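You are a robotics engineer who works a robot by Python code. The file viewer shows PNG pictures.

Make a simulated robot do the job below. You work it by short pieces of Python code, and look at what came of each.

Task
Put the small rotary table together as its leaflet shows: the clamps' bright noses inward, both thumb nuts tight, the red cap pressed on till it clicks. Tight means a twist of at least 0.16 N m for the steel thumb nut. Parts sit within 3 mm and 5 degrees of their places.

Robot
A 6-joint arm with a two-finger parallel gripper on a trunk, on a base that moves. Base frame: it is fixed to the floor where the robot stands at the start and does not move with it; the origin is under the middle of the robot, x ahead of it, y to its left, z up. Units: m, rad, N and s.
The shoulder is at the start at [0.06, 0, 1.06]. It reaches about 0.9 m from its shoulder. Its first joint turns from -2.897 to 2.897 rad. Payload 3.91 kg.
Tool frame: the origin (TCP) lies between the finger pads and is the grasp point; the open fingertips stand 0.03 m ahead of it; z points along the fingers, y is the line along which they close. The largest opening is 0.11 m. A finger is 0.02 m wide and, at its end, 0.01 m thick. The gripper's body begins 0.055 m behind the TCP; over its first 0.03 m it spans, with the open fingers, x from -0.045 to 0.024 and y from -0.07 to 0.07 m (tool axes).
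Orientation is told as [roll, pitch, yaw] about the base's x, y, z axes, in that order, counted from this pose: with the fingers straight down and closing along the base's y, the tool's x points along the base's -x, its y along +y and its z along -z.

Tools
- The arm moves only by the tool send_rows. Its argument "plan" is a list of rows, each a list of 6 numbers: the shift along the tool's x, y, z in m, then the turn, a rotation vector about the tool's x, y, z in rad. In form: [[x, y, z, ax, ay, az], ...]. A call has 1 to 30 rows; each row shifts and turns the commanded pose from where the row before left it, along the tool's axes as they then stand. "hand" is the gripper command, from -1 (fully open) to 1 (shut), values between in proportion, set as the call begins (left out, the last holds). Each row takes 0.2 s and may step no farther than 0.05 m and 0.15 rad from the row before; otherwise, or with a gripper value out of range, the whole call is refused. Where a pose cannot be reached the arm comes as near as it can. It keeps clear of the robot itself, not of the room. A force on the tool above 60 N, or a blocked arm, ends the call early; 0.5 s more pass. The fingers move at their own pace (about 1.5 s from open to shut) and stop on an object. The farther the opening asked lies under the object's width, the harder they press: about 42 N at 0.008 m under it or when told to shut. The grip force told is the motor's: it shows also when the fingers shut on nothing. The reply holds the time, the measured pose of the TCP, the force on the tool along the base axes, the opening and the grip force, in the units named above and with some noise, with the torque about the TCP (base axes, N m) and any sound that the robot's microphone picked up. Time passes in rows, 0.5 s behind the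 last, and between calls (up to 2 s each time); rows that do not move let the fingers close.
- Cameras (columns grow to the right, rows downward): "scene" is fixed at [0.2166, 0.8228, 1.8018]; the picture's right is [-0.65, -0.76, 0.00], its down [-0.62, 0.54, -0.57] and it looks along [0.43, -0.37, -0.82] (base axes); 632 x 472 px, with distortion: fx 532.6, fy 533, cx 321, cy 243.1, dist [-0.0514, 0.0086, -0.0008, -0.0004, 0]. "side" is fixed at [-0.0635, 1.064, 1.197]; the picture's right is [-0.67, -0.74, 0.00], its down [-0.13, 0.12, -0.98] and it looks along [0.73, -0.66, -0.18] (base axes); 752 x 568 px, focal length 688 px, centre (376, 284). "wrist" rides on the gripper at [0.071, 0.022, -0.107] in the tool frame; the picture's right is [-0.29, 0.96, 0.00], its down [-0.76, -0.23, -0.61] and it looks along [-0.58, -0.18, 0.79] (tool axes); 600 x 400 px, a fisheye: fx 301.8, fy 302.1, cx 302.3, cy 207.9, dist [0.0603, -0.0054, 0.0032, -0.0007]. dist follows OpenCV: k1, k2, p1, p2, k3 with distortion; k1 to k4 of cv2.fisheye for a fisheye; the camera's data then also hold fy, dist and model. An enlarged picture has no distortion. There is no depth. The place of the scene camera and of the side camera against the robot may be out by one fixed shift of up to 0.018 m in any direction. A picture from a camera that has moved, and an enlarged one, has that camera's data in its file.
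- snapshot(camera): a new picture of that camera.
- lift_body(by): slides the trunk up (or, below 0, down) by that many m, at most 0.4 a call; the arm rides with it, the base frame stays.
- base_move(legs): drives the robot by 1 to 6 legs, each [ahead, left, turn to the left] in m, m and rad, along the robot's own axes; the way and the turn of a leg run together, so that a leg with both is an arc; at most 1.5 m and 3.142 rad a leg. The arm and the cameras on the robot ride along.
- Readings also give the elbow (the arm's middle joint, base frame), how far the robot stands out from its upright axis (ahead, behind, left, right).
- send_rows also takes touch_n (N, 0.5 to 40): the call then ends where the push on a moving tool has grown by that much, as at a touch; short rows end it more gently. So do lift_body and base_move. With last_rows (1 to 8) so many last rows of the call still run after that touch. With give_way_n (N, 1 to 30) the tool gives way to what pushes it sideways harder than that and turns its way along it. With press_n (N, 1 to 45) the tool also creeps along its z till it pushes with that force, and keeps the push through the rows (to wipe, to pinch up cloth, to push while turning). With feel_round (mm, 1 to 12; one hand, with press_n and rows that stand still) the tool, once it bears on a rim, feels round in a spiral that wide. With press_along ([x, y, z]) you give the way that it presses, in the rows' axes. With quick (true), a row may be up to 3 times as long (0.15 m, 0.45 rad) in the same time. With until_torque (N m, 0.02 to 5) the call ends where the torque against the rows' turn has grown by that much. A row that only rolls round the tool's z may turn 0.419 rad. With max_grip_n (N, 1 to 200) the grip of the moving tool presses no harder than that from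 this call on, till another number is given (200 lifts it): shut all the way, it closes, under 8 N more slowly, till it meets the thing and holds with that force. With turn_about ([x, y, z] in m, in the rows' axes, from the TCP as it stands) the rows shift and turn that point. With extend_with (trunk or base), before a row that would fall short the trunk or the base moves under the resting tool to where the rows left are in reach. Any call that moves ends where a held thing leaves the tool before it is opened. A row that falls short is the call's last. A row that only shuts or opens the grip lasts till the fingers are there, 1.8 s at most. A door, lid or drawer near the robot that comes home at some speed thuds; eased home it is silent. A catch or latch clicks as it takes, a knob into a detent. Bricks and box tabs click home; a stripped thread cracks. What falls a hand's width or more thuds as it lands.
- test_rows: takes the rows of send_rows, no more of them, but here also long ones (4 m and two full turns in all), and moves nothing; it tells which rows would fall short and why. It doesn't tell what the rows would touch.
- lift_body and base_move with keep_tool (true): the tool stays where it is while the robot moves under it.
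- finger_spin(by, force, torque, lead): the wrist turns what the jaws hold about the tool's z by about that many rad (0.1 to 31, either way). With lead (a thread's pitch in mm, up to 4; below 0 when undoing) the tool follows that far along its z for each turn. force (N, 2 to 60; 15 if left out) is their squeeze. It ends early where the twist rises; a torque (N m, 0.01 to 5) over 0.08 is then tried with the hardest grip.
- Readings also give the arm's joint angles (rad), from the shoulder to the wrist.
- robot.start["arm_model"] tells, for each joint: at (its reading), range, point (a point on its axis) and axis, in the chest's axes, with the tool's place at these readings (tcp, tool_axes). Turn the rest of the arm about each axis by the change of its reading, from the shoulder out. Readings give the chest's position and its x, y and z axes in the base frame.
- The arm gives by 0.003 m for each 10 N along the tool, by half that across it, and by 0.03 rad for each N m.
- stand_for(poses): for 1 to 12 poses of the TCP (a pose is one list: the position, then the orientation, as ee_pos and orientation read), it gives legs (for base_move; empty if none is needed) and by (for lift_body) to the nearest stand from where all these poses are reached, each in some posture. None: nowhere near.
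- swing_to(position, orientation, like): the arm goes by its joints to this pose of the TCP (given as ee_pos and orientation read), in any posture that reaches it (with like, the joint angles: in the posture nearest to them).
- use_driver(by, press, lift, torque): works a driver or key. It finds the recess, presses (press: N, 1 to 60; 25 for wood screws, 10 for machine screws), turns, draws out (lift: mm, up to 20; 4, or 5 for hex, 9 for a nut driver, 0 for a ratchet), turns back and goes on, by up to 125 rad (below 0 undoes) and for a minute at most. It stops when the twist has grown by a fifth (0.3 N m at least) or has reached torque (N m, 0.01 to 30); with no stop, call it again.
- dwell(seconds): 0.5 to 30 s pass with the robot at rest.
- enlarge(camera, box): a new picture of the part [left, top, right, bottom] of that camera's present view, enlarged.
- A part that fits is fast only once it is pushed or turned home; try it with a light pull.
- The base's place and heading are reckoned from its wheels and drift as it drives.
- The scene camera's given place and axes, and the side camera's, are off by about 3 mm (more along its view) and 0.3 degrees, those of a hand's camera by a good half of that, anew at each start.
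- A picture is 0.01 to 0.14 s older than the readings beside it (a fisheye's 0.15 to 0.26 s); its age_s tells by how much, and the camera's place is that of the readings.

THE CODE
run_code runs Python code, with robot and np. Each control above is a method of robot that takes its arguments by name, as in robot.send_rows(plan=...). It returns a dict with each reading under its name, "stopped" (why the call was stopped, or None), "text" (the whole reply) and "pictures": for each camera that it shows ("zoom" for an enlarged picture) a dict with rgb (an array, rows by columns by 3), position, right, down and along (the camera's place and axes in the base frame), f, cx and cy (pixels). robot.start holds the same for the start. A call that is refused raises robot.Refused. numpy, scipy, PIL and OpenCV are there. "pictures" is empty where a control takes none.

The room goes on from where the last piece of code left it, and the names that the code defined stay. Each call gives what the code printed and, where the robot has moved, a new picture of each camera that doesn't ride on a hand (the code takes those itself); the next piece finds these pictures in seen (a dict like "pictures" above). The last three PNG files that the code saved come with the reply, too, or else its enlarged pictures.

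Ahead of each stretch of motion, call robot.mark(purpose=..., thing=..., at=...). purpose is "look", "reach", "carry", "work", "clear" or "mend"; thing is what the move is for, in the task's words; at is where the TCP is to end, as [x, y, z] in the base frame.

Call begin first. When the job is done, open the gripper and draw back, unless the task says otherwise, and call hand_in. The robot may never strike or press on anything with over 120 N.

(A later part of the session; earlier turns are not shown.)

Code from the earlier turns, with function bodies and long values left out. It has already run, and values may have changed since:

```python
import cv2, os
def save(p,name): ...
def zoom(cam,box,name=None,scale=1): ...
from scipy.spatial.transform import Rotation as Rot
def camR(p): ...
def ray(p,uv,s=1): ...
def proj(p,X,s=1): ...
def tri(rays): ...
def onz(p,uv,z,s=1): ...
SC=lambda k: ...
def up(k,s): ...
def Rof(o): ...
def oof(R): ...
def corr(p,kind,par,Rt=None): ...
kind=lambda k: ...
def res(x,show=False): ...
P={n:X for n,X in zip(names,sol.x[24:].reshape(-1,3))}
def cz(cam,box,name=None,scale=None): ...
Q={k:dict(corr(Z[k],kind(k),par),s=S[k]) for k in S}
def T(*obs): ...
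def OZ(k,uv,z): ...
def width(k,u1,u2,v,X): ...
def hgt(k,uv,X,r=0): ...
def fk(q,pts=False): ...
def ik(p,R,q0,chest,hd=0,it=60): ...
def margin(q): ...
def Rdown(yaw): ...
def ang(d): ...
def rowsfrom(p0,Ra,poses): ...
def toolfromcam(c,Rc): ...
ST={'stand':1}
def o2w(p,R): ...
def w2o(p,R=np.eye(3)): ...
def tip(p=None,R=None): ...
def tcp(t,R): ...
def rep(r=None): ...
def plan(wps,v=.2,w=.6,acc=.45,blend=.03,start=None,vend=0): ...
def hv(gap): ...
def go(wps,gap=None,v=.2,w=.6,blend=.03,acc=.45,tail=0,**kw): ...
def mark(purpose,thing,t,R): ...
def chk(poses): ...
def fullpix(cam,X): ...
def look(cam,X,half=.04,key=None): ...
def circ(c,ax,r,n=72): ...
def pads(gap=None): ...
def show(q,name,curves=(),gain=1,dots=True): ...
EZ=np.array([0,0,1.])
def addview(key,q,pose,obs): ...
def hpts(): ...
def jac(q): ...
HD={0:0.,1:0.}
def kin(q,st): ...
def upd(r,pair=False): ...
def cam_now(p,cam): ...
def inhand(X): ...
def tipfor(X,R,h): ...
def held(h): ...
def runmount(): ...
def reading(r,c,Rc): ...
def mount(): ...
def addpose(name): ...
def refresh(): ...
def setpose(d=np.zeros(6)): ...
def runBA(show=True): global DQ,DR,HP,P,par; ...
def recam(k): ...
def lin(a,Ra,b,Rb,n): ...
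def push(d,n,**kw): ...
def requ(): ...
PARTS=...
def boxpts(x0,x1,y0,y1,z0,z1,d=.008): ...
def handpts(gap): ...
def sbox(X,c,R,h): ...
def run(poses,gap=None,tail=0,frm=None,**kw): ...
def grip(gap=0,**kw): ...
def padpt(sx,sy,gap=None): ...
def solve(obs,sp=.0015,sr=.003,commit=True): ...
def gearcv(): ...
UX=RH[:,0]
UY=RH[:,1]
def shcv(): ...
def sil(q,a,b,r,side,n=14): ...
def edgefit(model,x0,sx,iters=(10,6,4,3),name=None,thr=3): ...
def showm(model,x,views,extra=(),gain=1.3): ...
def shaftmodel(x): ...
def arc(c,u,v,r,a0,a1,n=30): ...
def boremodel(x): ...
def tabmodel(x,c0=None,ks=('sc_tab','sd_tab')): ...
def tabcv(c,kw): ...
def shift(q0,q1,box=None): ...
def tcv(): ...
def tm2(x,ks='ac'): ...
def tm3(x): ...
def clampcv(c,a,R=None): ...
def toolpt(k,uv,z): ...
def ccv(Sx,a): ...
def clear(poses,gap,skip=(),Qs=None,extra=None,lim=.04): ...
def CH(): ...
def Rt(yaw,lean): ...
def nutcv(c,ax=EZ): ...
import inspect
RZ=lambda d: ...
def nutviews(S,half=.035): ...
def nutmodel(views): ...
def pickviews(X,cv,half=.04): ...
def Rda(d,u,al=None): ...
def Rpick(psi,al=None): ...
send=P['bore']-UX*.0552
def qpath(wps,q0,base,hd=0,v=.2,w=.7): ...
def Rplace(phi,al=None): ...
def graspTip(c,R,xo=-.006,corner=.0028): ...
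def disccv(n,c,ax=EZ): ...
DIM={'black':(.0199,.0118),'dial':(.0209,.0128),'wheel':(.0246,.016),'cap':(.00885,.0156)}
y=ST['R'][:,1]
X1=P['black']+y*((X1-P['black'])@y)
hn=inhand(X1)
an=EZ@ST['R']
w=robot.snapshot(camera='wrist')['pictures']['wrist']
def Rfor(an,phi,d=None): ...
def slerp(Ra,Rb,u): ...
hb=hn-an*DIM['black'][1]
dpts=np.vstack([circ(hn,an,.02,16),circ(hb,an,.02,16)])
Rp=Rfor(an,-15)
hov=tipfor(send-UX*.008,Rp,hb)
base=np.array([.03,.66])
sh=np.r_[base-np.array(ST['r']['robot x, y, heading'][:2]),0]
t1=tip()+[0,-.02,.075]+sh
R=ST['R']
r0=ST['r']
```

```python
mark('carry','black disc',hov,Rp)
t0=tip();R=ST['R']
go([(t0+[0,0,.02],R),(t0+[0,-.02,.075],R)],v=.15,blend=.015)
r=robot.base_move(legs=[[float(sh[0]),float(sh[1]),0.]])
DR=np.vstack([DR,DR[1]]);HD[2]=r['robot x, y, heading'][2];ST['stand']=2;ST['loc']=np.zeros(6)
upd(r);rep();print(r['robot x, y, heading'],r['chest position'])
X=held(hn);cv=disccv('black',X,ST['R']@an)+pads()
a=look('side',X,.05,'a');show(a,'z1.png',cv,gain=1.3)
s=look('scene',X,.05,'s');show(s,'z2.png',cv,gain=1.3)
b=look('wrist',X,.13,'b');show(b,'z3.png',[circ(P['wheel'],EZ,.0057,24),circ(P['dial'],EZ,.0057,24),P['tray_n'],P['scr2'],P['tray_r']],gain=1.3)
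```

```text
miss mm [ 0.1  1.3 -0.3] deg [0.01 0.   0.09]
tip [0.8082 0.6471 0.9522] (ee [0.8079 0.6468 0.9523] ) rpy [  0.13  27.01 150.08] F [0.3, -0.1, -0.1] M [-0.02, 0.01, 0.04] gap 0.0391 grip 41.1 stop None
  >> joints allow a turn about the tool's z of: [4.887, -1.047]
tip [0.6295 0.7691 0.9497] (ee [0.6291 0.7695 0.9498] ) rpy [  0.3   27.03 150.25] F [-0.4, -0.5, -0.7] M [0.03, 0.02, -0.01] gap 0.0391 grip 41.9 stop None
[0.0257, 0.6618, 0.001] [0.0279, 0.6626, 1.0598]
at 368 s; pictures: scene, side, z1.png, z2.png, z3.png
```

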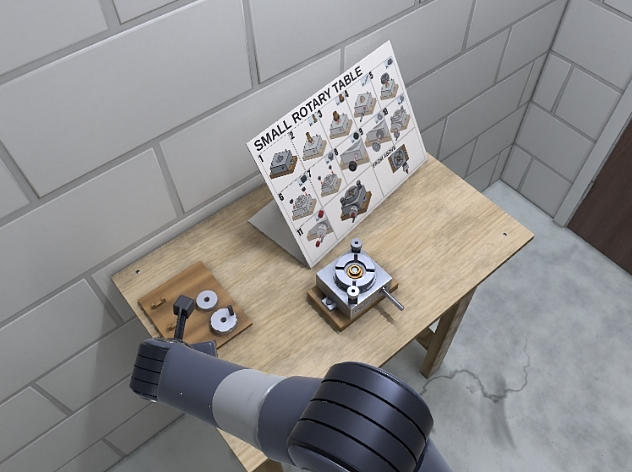

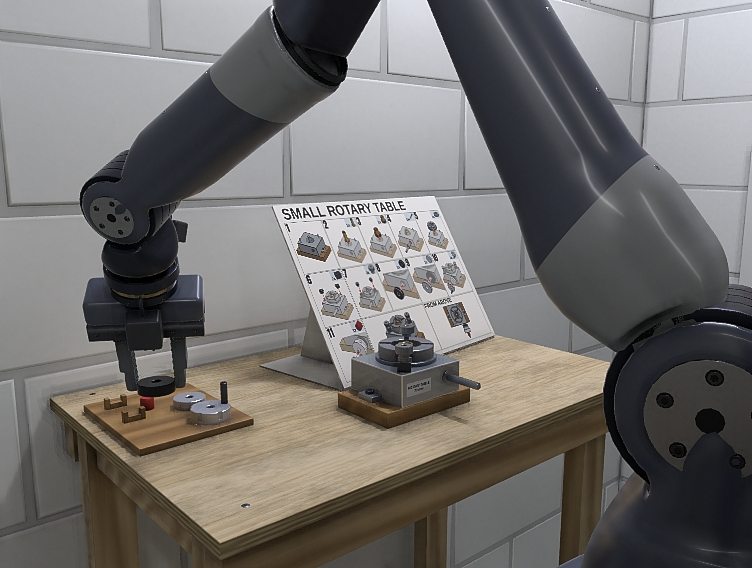

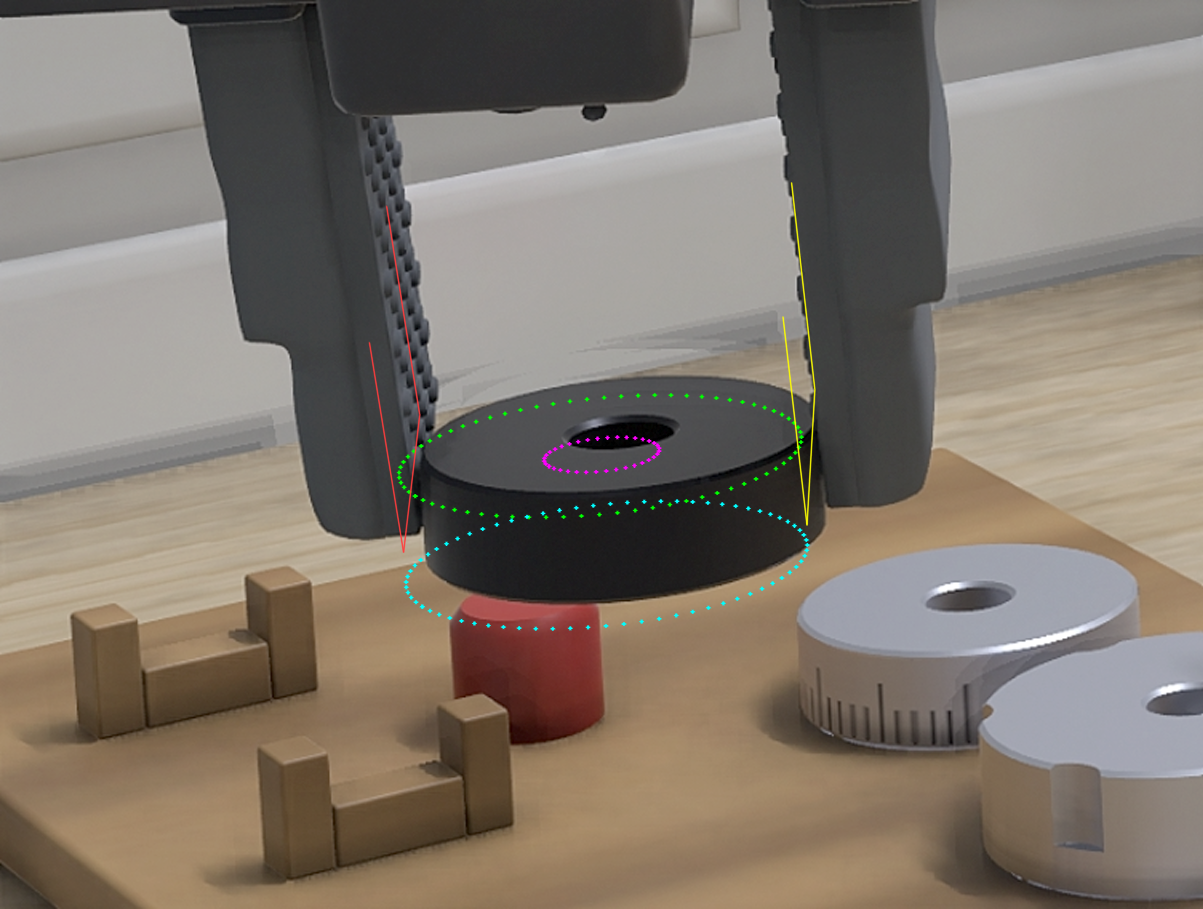

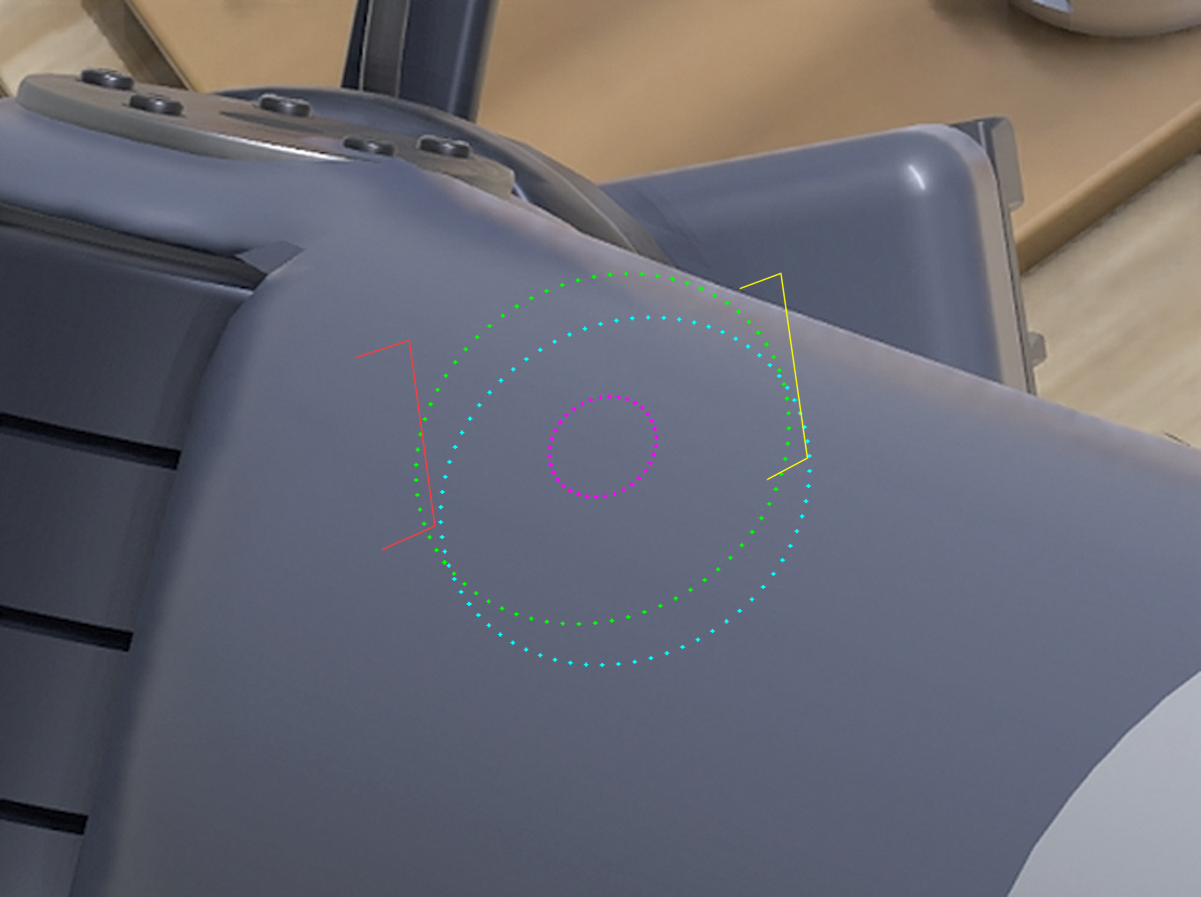

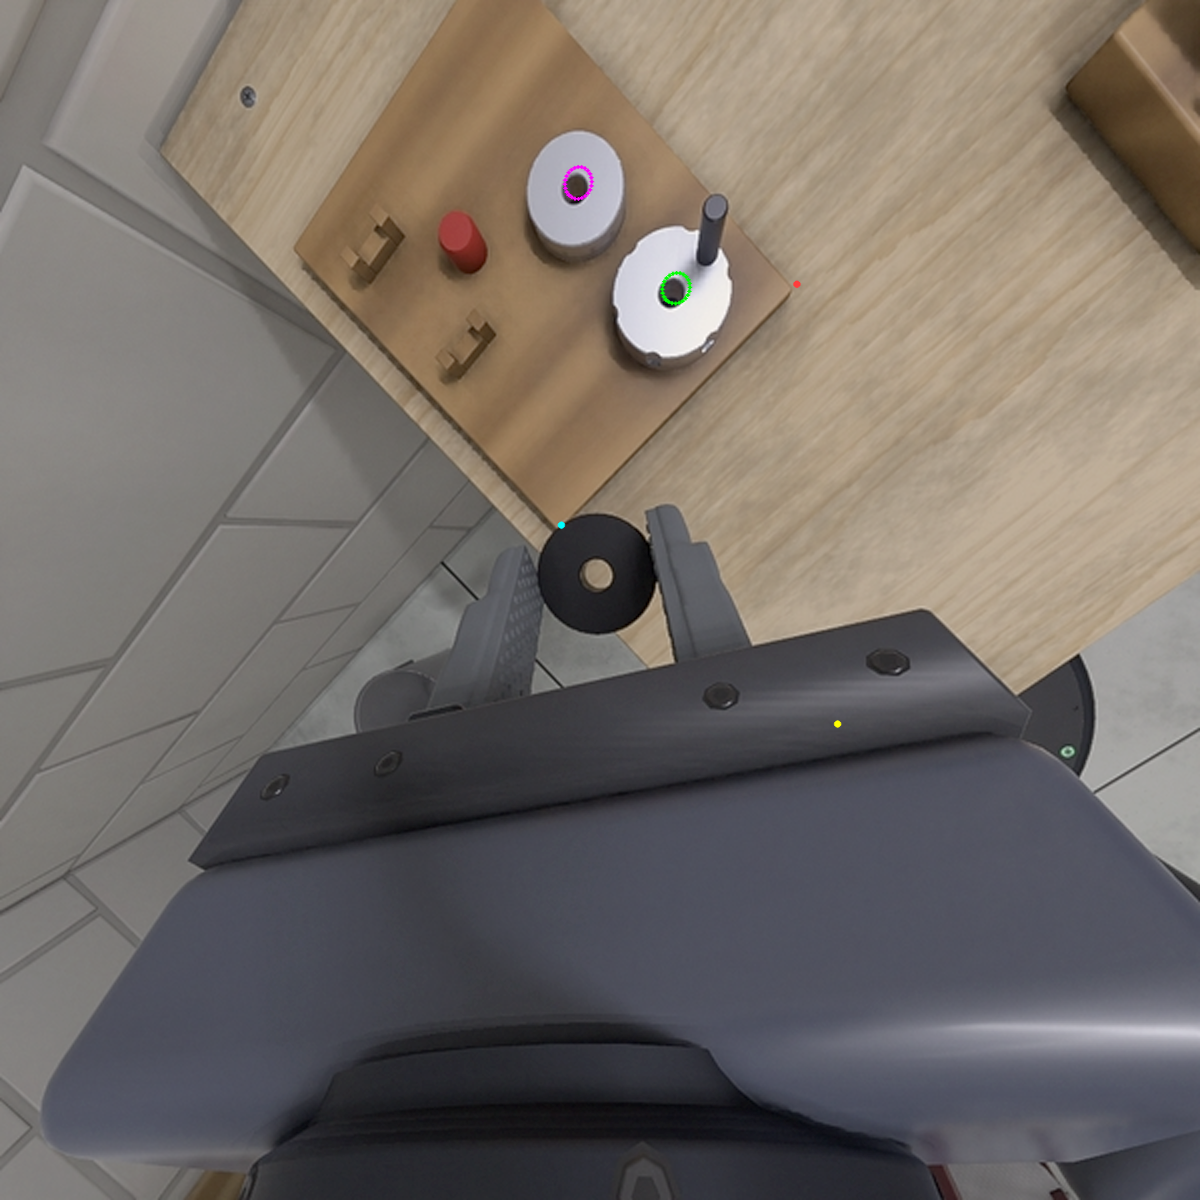

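```python
b=look('wrist',(P['wheel']+P['dial']+P['cap'])/3,.075,'b2');show(b,'z3.png',[circ(P['wheel'],EZ,.0057,24),circ(P['dial'],EZ,.0057,24),P['cap'],P['handle']],gain=1.2)
mid=P['bore']-UX*.03
cv=[circ(send,UX,.005,30),circ(P['bore']-UX*.003,UX,.005,30),circ(P['bore']-UX*.003,UX,.0095,40)]
a=look('side',mid,.03,'sh_a');show(a,'z1.png',cv,gain=1.3)
s=look('scene',mid,.03,'sh_s');show(s,'z2.png',cv,gain=1.3)
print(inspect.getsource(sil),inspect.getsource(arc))
```

```text
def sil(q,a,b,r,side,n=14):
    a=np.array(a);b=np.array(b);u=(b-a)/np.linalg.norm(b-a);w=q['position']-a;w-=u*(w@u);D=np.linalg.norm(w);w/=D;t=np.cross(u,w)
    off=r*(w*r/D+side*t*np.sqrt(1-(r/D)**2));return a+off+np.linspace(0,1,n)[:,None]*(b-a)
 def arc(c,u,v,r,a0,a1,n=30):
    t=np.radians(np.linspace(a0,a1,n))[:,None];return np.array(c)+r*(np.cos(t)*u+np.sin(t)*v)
at 368 s; pictures: z3.png, z1.png, z2.png
```

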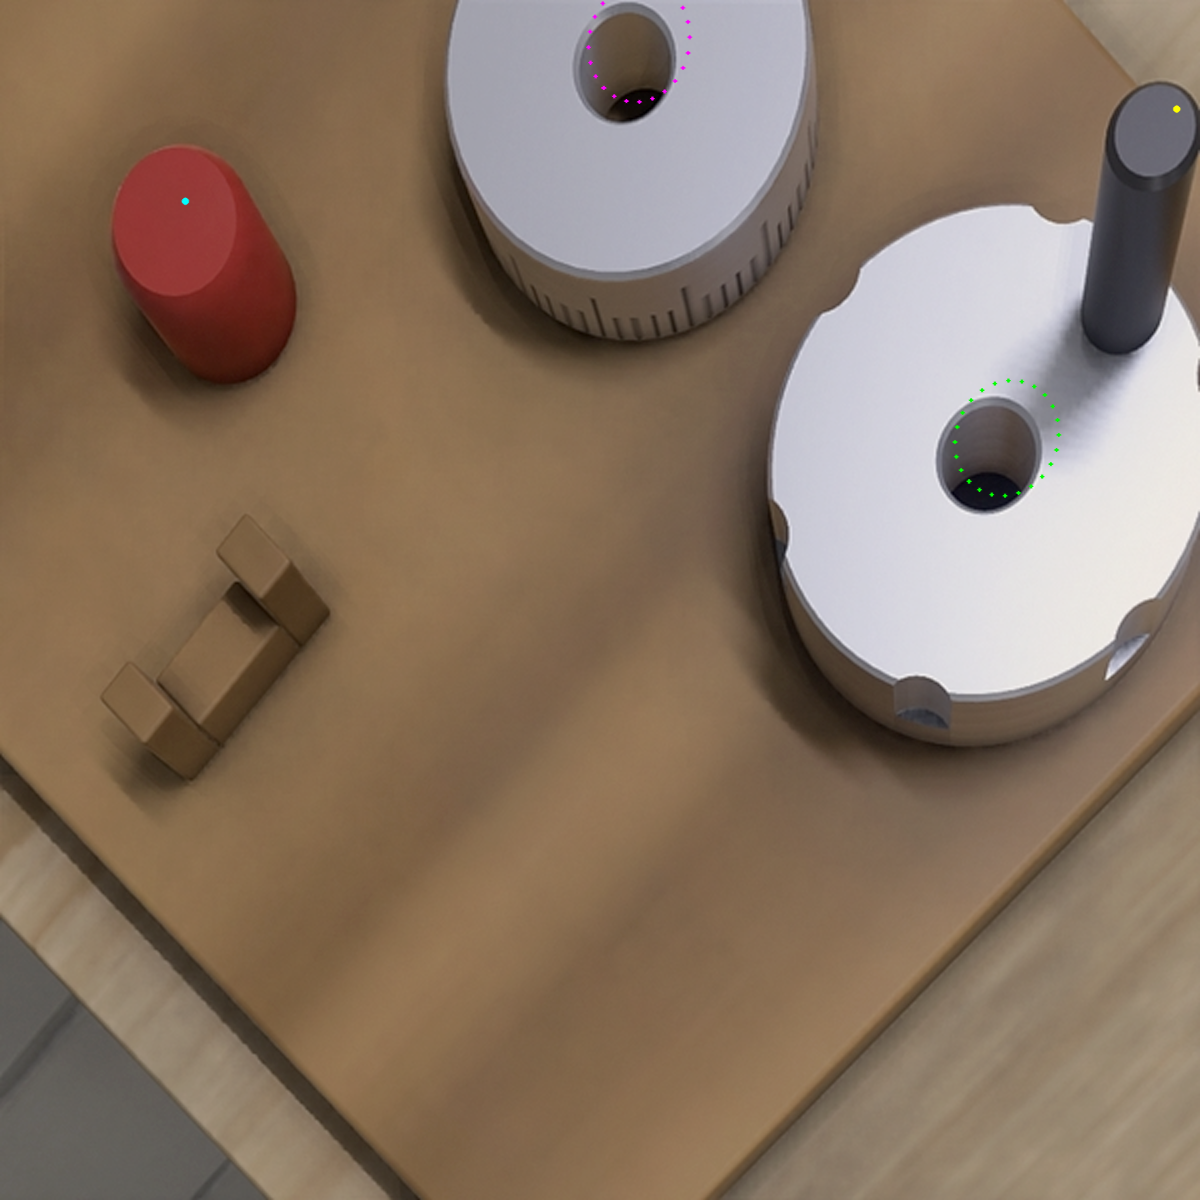

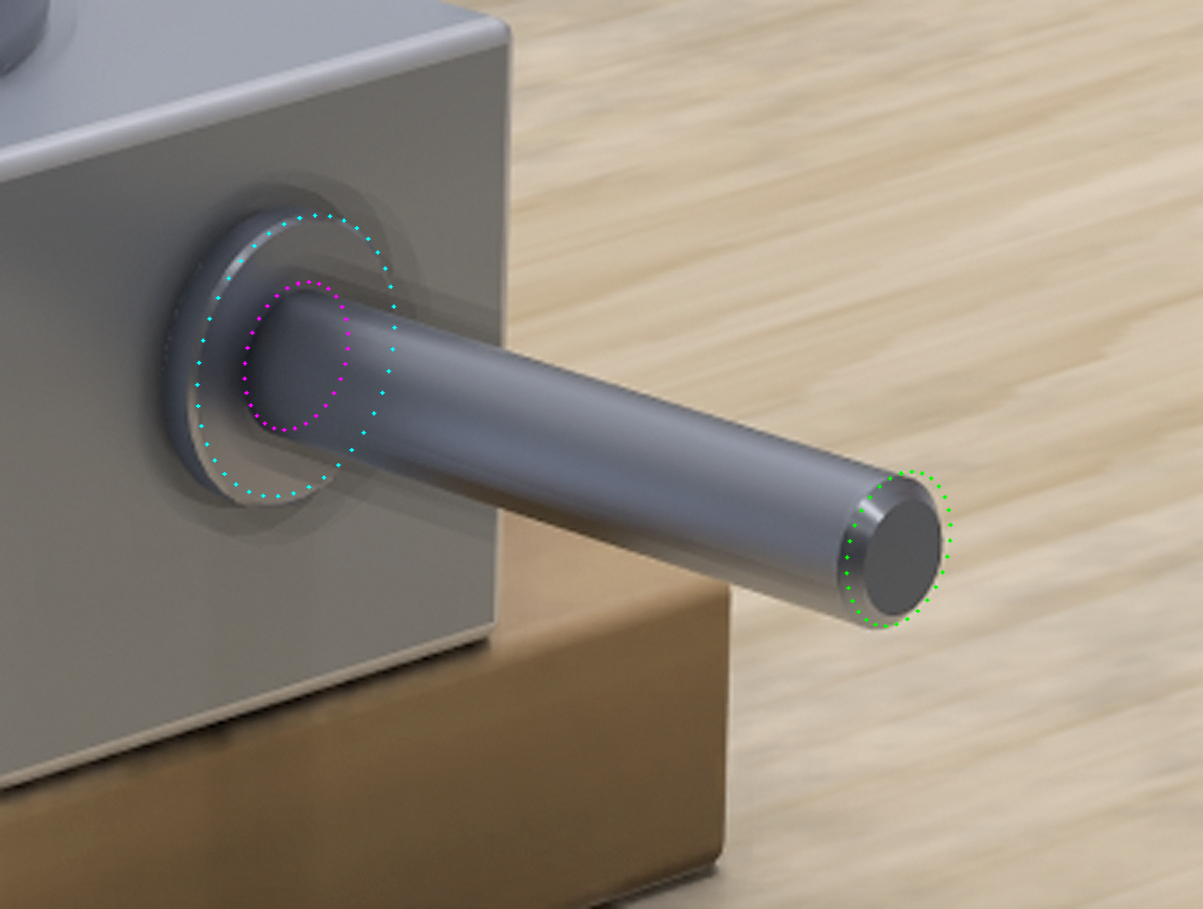

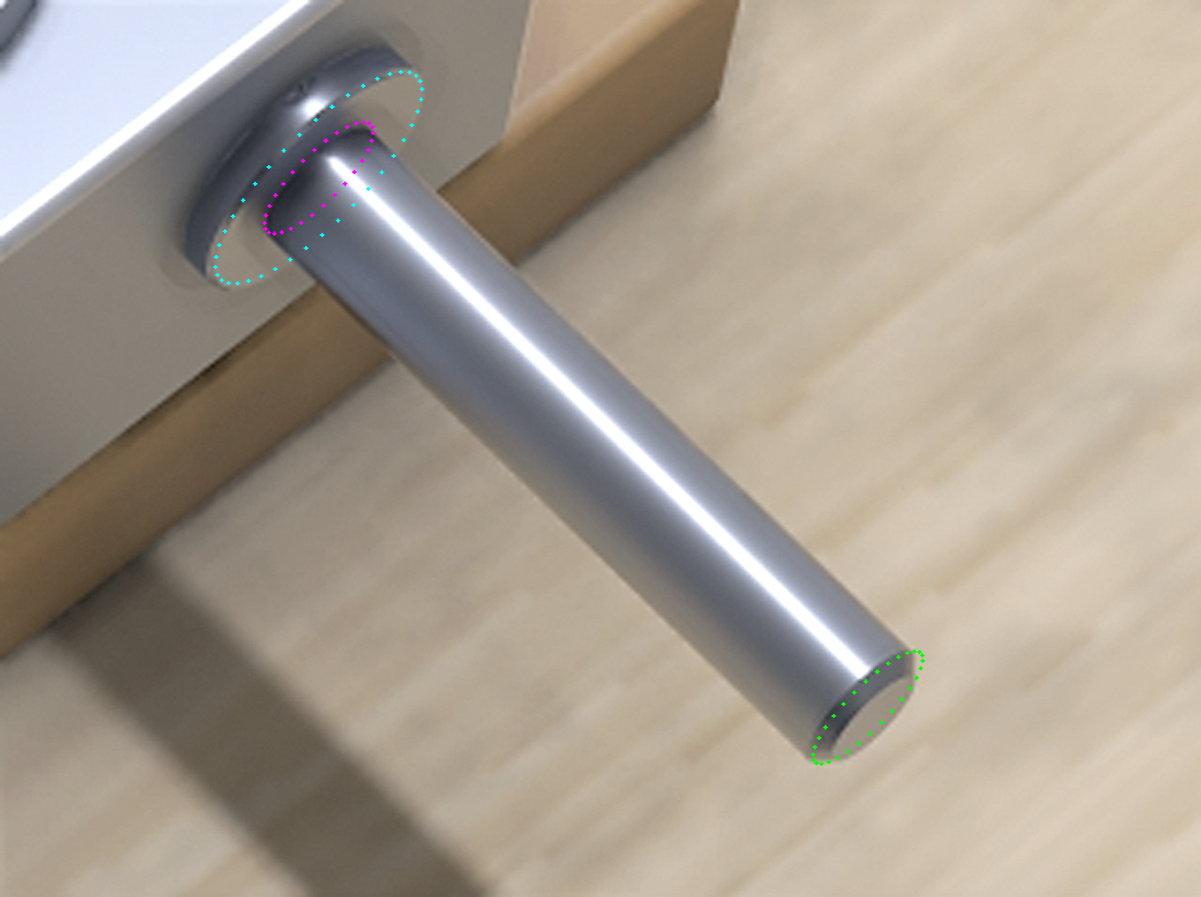

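```python
def shm(x):
    e=x[:3];ax=UX+x[3]*UY+x[4]*EZ;ax/=np.linalg.norm(ax);o=[]
    for k in('sh_a','sh_s'):
        o+=[(k,sil(Q[k],e+ax*.002,e+ax*.048,x[5],sd,40)) for sd in(1,-1)]+[(k,arc(e,UY,EZ,x[6],0,360,40))]
    return o
x=edgefit(shm,np.r_[send-UX*.0003-EZ*.0004,0,0,.005,.0039],[.001]*3+[.02,.02,.0003,.0003],iters=(6,4,3,3))
SE=x[:3].copy();SA=UX+x[3]*UY+x[4]*EZ;SA/=np.linalg.norm(SA);print(SE,SE-send,SA,UX)
showm(shm,x,('sh_a','sh_s'))
p_old=tip().copy();R_old=ST['R'].copy()
solve([('b2','W',P['wheel'],(989,455)),('b2','W',P['dial'],(625,62)),('b2','W',P['cap'],(175,220)),('b2','W',P['handle'],(1156,130)),('a','H',hn,(622,432),2),('b','W',P['scr3'],(248,96),1.5)],sp=.005,sr=.008)
print(tip()-p_old, np.degrees(Rot.from_matrix(ST['R']@R_old.T).as_rotvec()))
```

```text
n 232 med 0.27 in 0.94 x [470.04 409.53 907.38  -4.28  -1.29   4.95   3.78]
[0.47   0.4095 0.9074] [-0.0007  0.0002 -0.0004] [ 0.9997 -0.0228 -0.0013] [ 0.9998 -0.0185 -0.    ]
d mm/mrad [-0.5 -2.2  2.   5.8 -0.3 -1.5] res [ 0.4 -0.7 -0.  -0.2  1.   0.5 -1.3  0.6 -0.1  0.4 -0.5 -0.8] sd [0.5 0.3 0.3 3.4 2.  1.7]
tip [0.6289 0.767  0.9516] rpy [ -0.03  26.88 150.01] loc [-0.5 -2.2  2.   5.8 -0.3 -1.5]
[-0.0005 -0.0021  0.002 ] [ 0.3329 -0.0161 -0.0867]
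at 368 s; pictures: z1.png, z2.png
```

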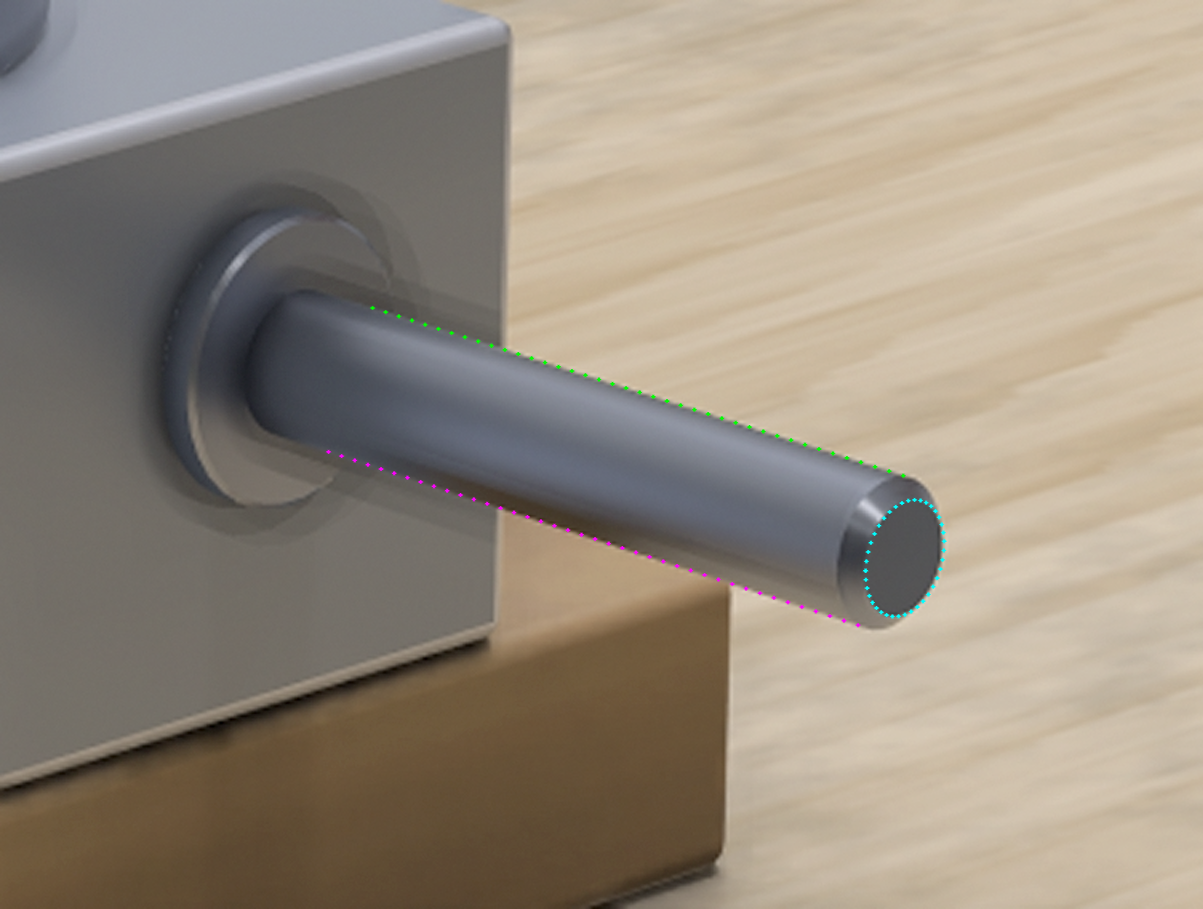

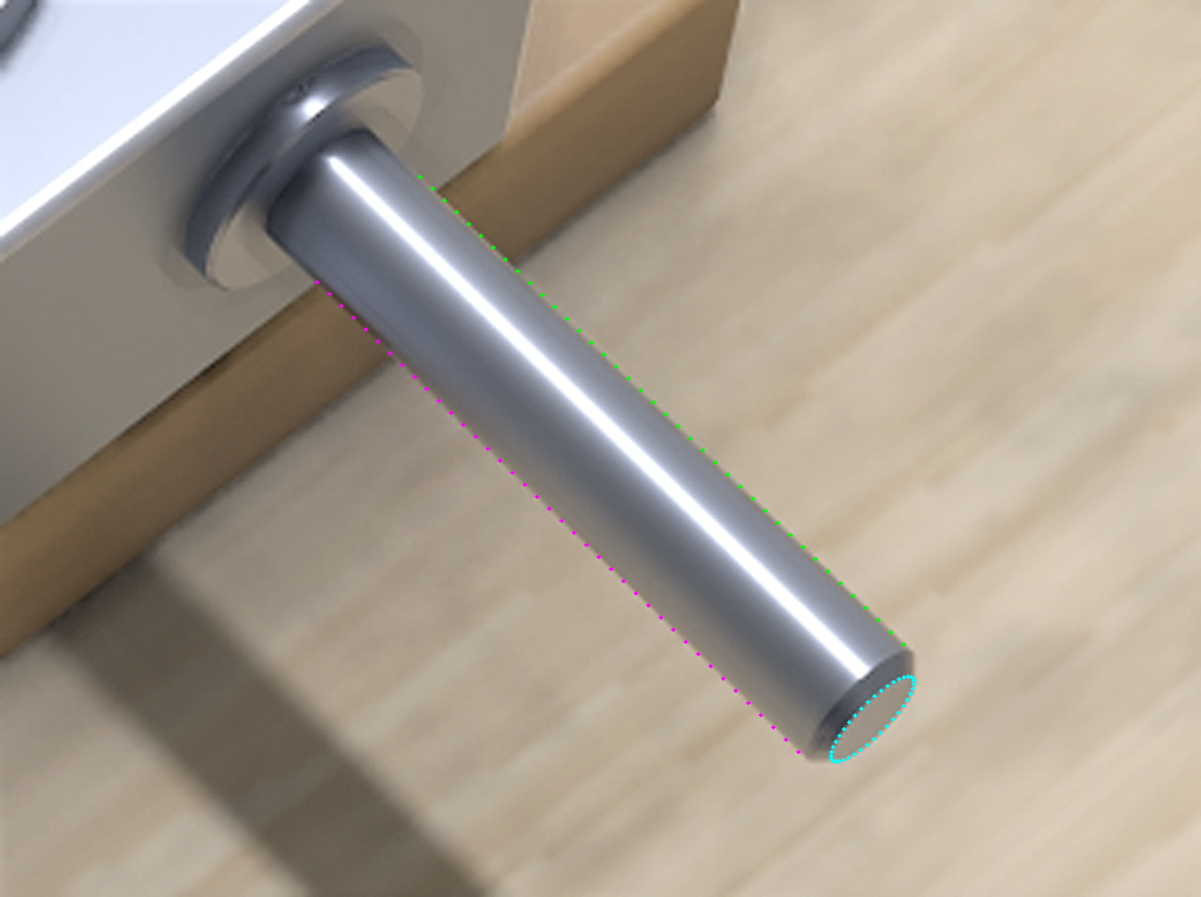

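```python
Rp=Rfor(an,-15,SA);hov=tipfor(SE-SA*.009,Rp,hb);R=ST['R']
wps=[(np.array([.53,.60,.975]),slerp(R,Rp,.5)),(hov+[-.012,.04,.022],slerp(R,Rp,.95)),(hov+[-.008,0,0],Rp),(hov,Rp)]
ps=plan(wps,v=.2,w=.62,blend=.03)
clear(ps,.04,extra=dpts,lim=.06)
rows=rowsfrom(ST['p'],ST['R'],ps);print(len(rows),robot.test_rows(plan=rows[:30])['text'])
```

```text
rows 27 ik err 0.0 margin 0.28 max dq 0.16 q end [ 1.05  0.81  0.    2.02  1.82  1.02 -2.52]
{'shaft': (12.1, 26), 'bench': (24.1, 26), 'nutN': (35.9, 18), 'clampN': (38.7, 18), 'housing': (40.4, 18)}
27 every row is in reach
at 368 s; pictures: scene, side
```

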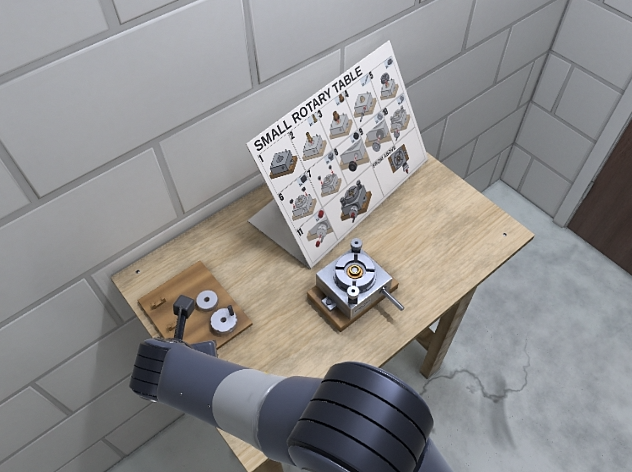

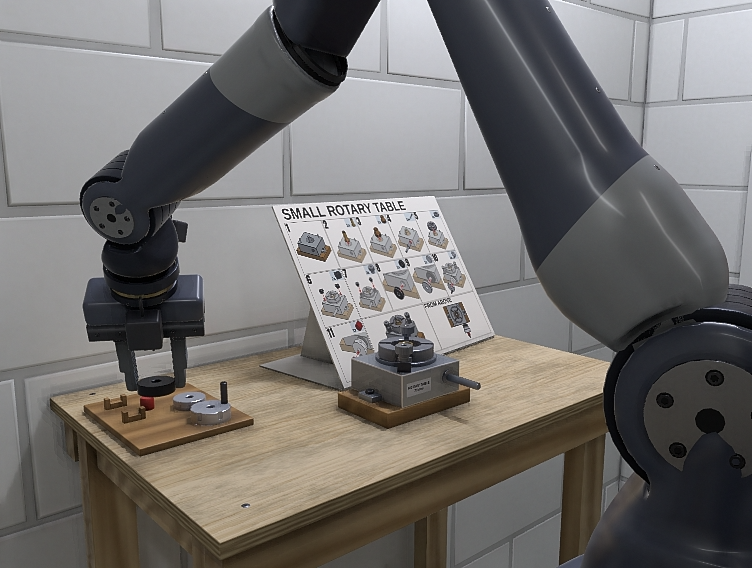

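```python
ST['loc']=np.zeros(6)
run(ps,tail=3)
def shviews(n,half=.035,X=None,hw=.03):
    c=held(hn);ax=ST['R']@an;X=c if X is None else X
    cv=disccv(n,c,ax)+[circ(SE,SA,.00378,30),circ(c-ax*DIM[n][1],ax,.0053,36)]
    b=look('wrist',X,hw,'b');show(b,'z1.png',cv,gain=1.4)
    a=look('side',X,half,'a');show(a,'z2.png',cv,gain=1.4)
    s=look('scene',X,half,'s');show(s,'z3.png',cv,gain=1.4)
def shoff():
    d=held(hb)-SE;y=np.cross(EZ,SA);a=ST['R']@an;print('along,left,up mm',(np.array([d@SA,d@y,d[2]])*1e3).round(2),'tilt deg',np.degrees([-(a@y),-(a[2])-SA[2]]).round(2));return d-SA*(d@SA)
shviews('black');shoff()
```

```text
miss mm [2.6 2.3 1.5] deg [-0.18 -0.27  0.06]
tip [0.4559 0.4142 0.9021] (ee [0.4553 0.4144 0.9022] ) rpy [ 30.46 -59.54 -28.  ] F [-0.2, -0.2, -1.0] M [0.0, 0.02, 0.0] gap 0.0391 grip 41.7 stop None
  >> mean force: [0.03, -0.25, -1.01]
  >> joints allow a turn about the tool's z of: [5.411, -0.349]
along,left,up mm [-6.39  2.4   1.57] tilt deg [0.04 0.16]
at 374 s; pictures: scene, side, z1.png, z2.png, z3.png
```

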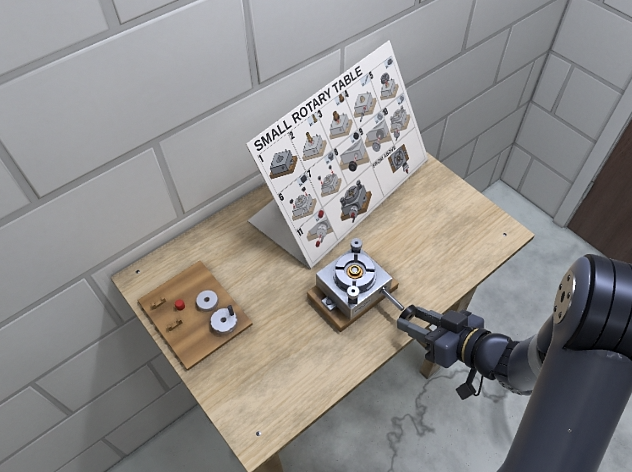

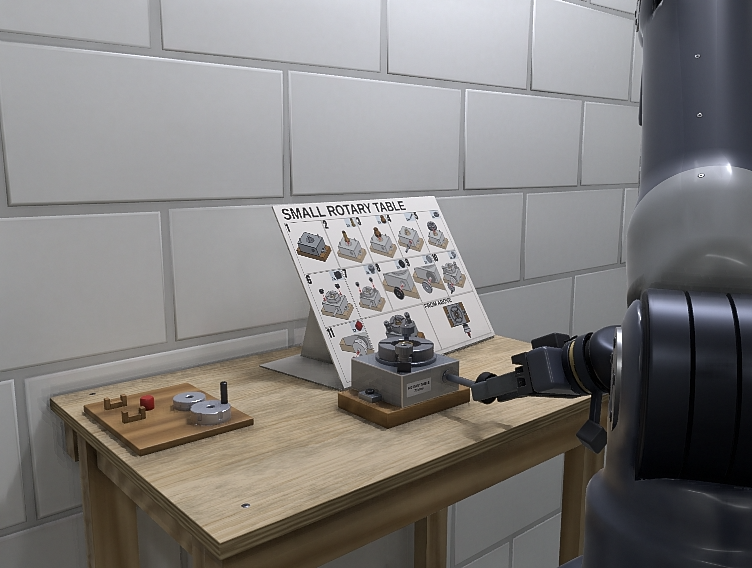

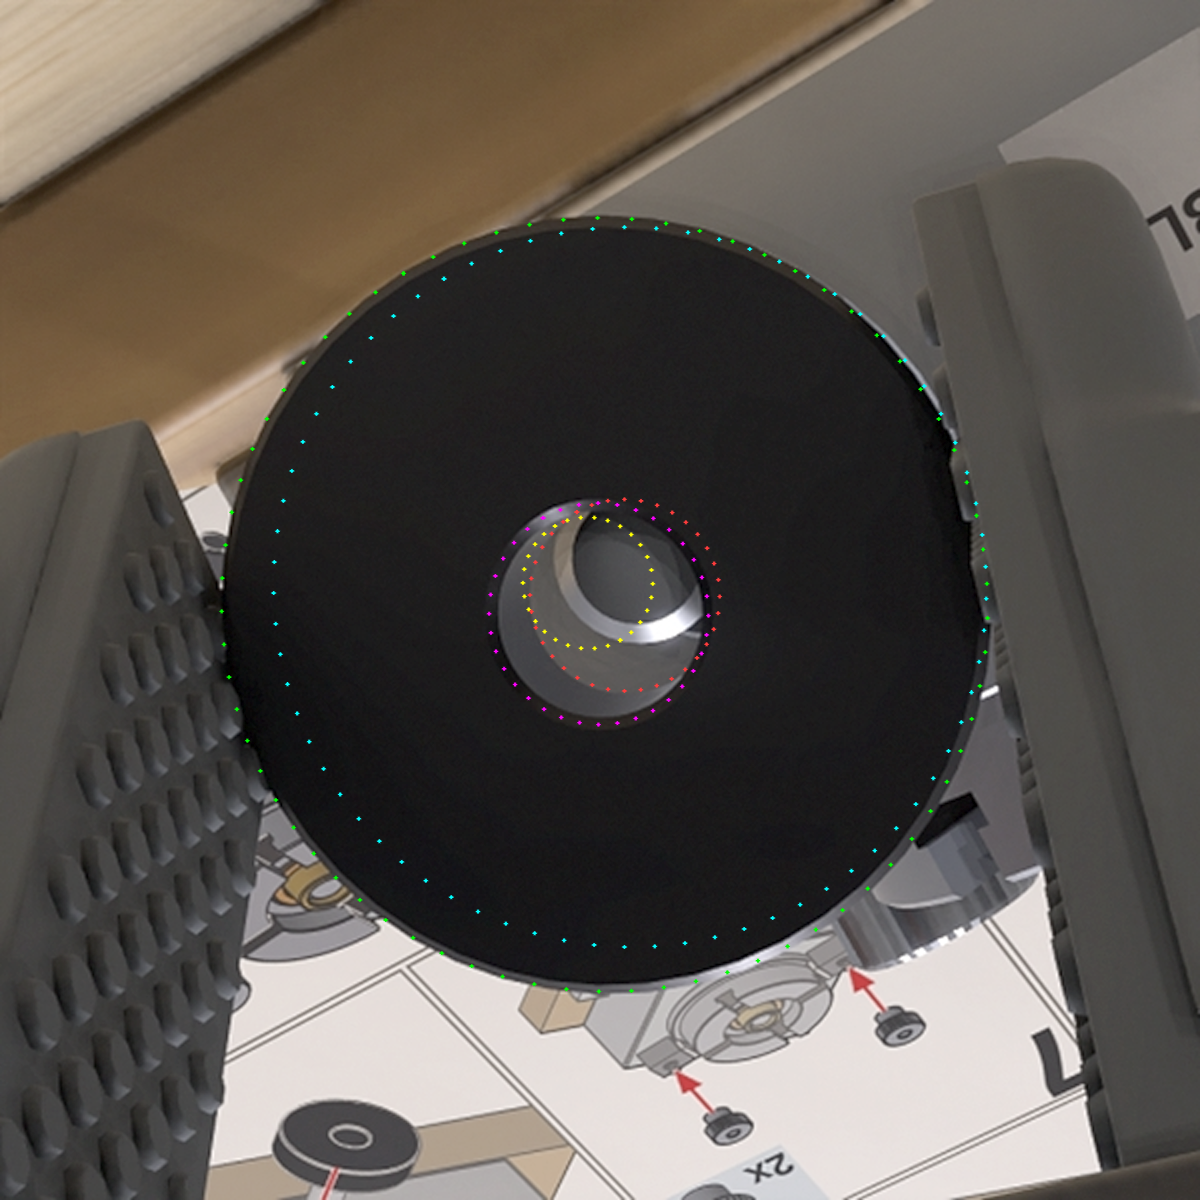

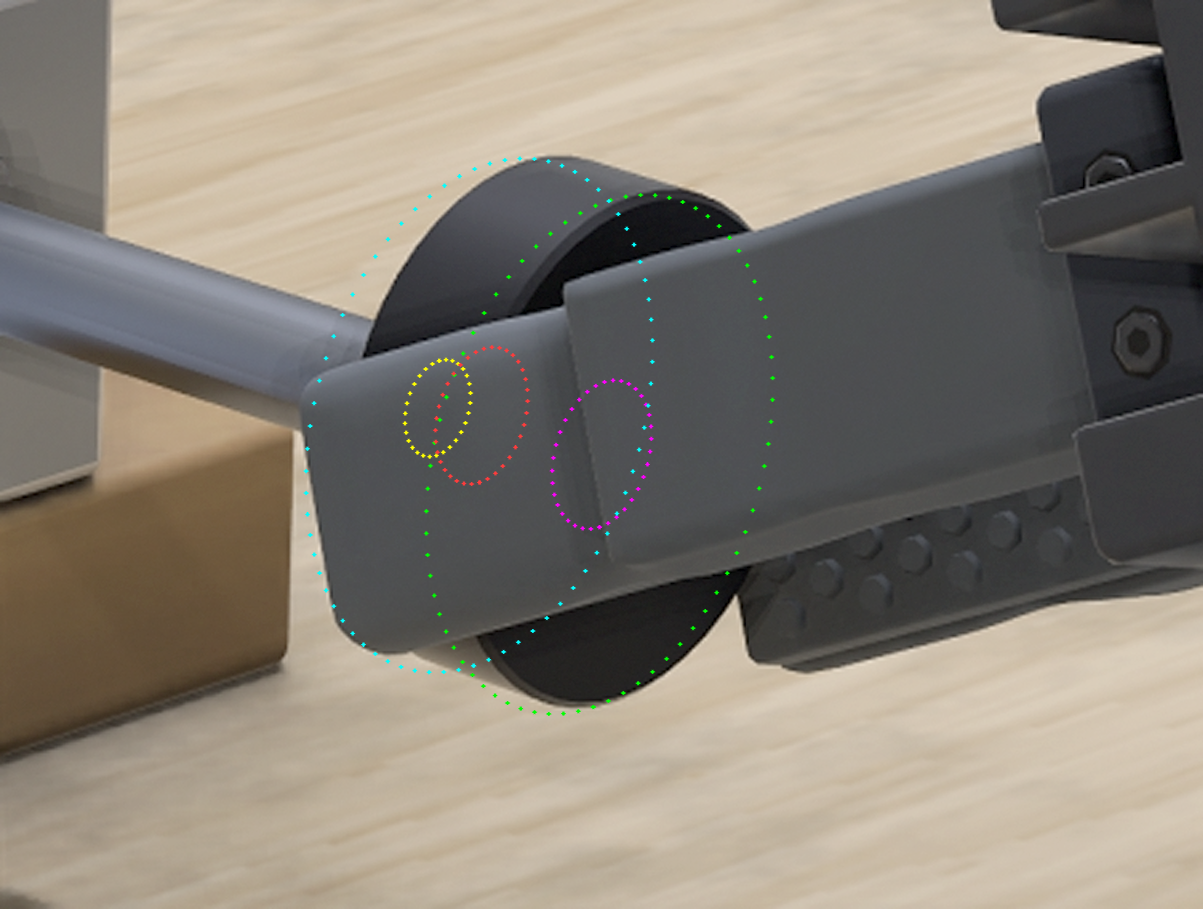

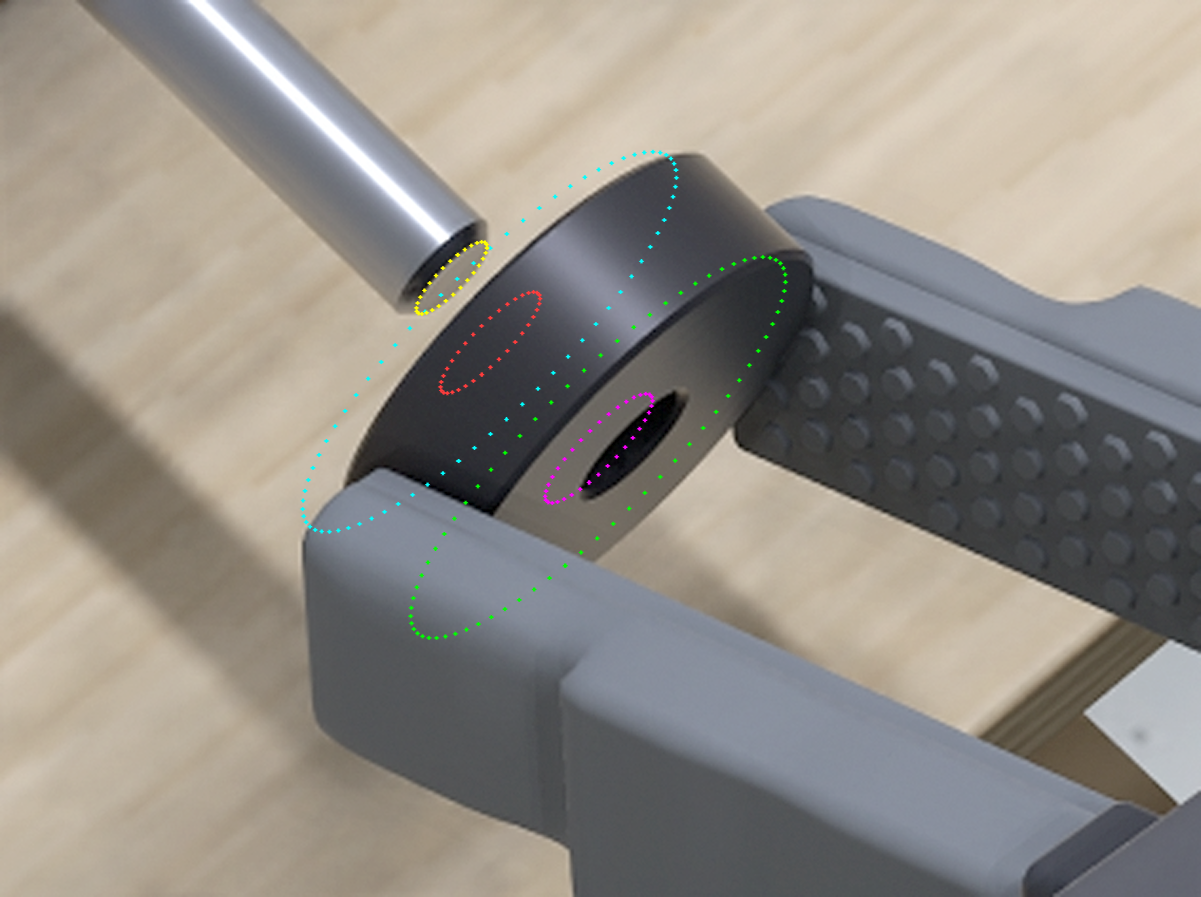

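```python
solve([('b','W',SE,(639,556),2),('s','H',hn,(634,445),1.5)],sp=.004)
shoff()
def vis(k,X,n,c,ax):
    """mask of rim points not hidden by the fingers"""
    q=Q[k];o=inhand(q['position']);Xh=(X-ST['p'])@ST['R'];g=ST['r']['finger_gap']/2;m=np.ones(len(X),bool)
    for u in np.linspace(0.002,.12,60):
        d=o-Xh;d/=np.linalg.norm(d,axis=1)[:,None];Y=Xh+u*d
        m&=~((np.abs(Y[:,0])<.0135)&(np.abs(Y[:,1])>g-.0015)&(np.abs(Y[:,1])<g+.018)&(Y[:,2]<.032)&(Y[:,2]>-.06))
    return m
def discfit(n,views=('a','s'),ch=.0006):
    c0=held(hn);a0=ST['R']@an;r,t=DIM[n];u=np.cross(a0,EZ);u/=np.linalg.norm(u);v=np.cross(u,a0);spec=[]
    th=np.radians(np.arange(0,360,3.))
    for k in views:
        w=Q[k]['position']-c0;w-=a0*(w@a0);w/=np.linalg.norm(w);E=np.cos(th)[:,None]*u+np.sin(th)[:,None]*v;fr=E@w
        for kind,dep,sel in(('back',t-ch,fr>.25),('far',ch,fr<-.25)):
            m=sel&vis(k,c0-a0*dep+r*E,n,c0,a0);idx=np.where(m)[0]
            if len(idx)==0: continue
            if m[0] and m[-1]:
                j=np.argmin(m);idx=np.r_[idx[idx>j],idx[idx<j]+len(th)]
            for seg in np.split(idx,np.where(np.diff(idx)>1)[0]+1):
                if len(seg)>3: spec.append((k,kind,th[seg%len(th)]))
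    def m(x):
        a=a0+x[3]*u+x[4]*v;a/=np.linalg.norm(a);uu=np.cross(a,v);uu/=np.linalg.norm(uu);vv=np.cross(uu,a);o=[]
        for k,kind,tt in spec:
            dep=x[6]-ch if kind=='back' else ch
            o.append((k,x[:3]-a*dep+x[5]*(np.cos(tt)[:,None]*uu+np.sin(tt)[:,None]*vv)))
        if 's' in views: o.append(('s',arc(x[:3],uu,vv,x[7],0,360,40)))
        return o
    x=edgefit(m,np.r_[c0,0,0,r,t,.0057],[.001]*3+[.03,.03,.0002,.0003,.0002],iters=(8,5,3,3))
    a=a0+x[3]*u+x[4]*v;a/=np.linalg.norm(a);y=np.cross(EZ,SA);d=x[:3]-a*x[6]-SE
    print('vs model',((x[:3]-c0)*1e3).round(2),'inner face along,left,up',(np.array([d@SA,d@y,d[2]])*1e3).round(2),'tilt',np.degrees([-(a@y),-(a[2])-SA[2]]).round(2))
    showm(m,x,views);return x[:3],a
cF,aF=discfit('black')
```

```text
d mm/mrad [-1.6 -2.7 -0.5 -0.1 -0.7 -2.1] res [-1.1  3.5  2.6 -1.1] sd [0.4 0.3 0.4 3.  3.1 4. ]
tip [0.4544 0.4114 0.9016] rpy [ 30.49 -59.58 -28.15] loc [-1.6 -2.7 -0.5  1.2  1.2 -2.6]
along,left,up mm [-7.91 -0.46  1.12] tilt deg [-0.08  0.2 ]
n 126 med 0.36 in 0.94 x [450.16 410.44 909.52   4.49  17.03  19.65  12.14   5.59]
vs model [-0.17  0.9   1.05] inner face along,left,up [-7.77  0.39  1.96] tilt [-0.34 -0.77]
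at 374 s; pictures: z1.png, z2.png
```

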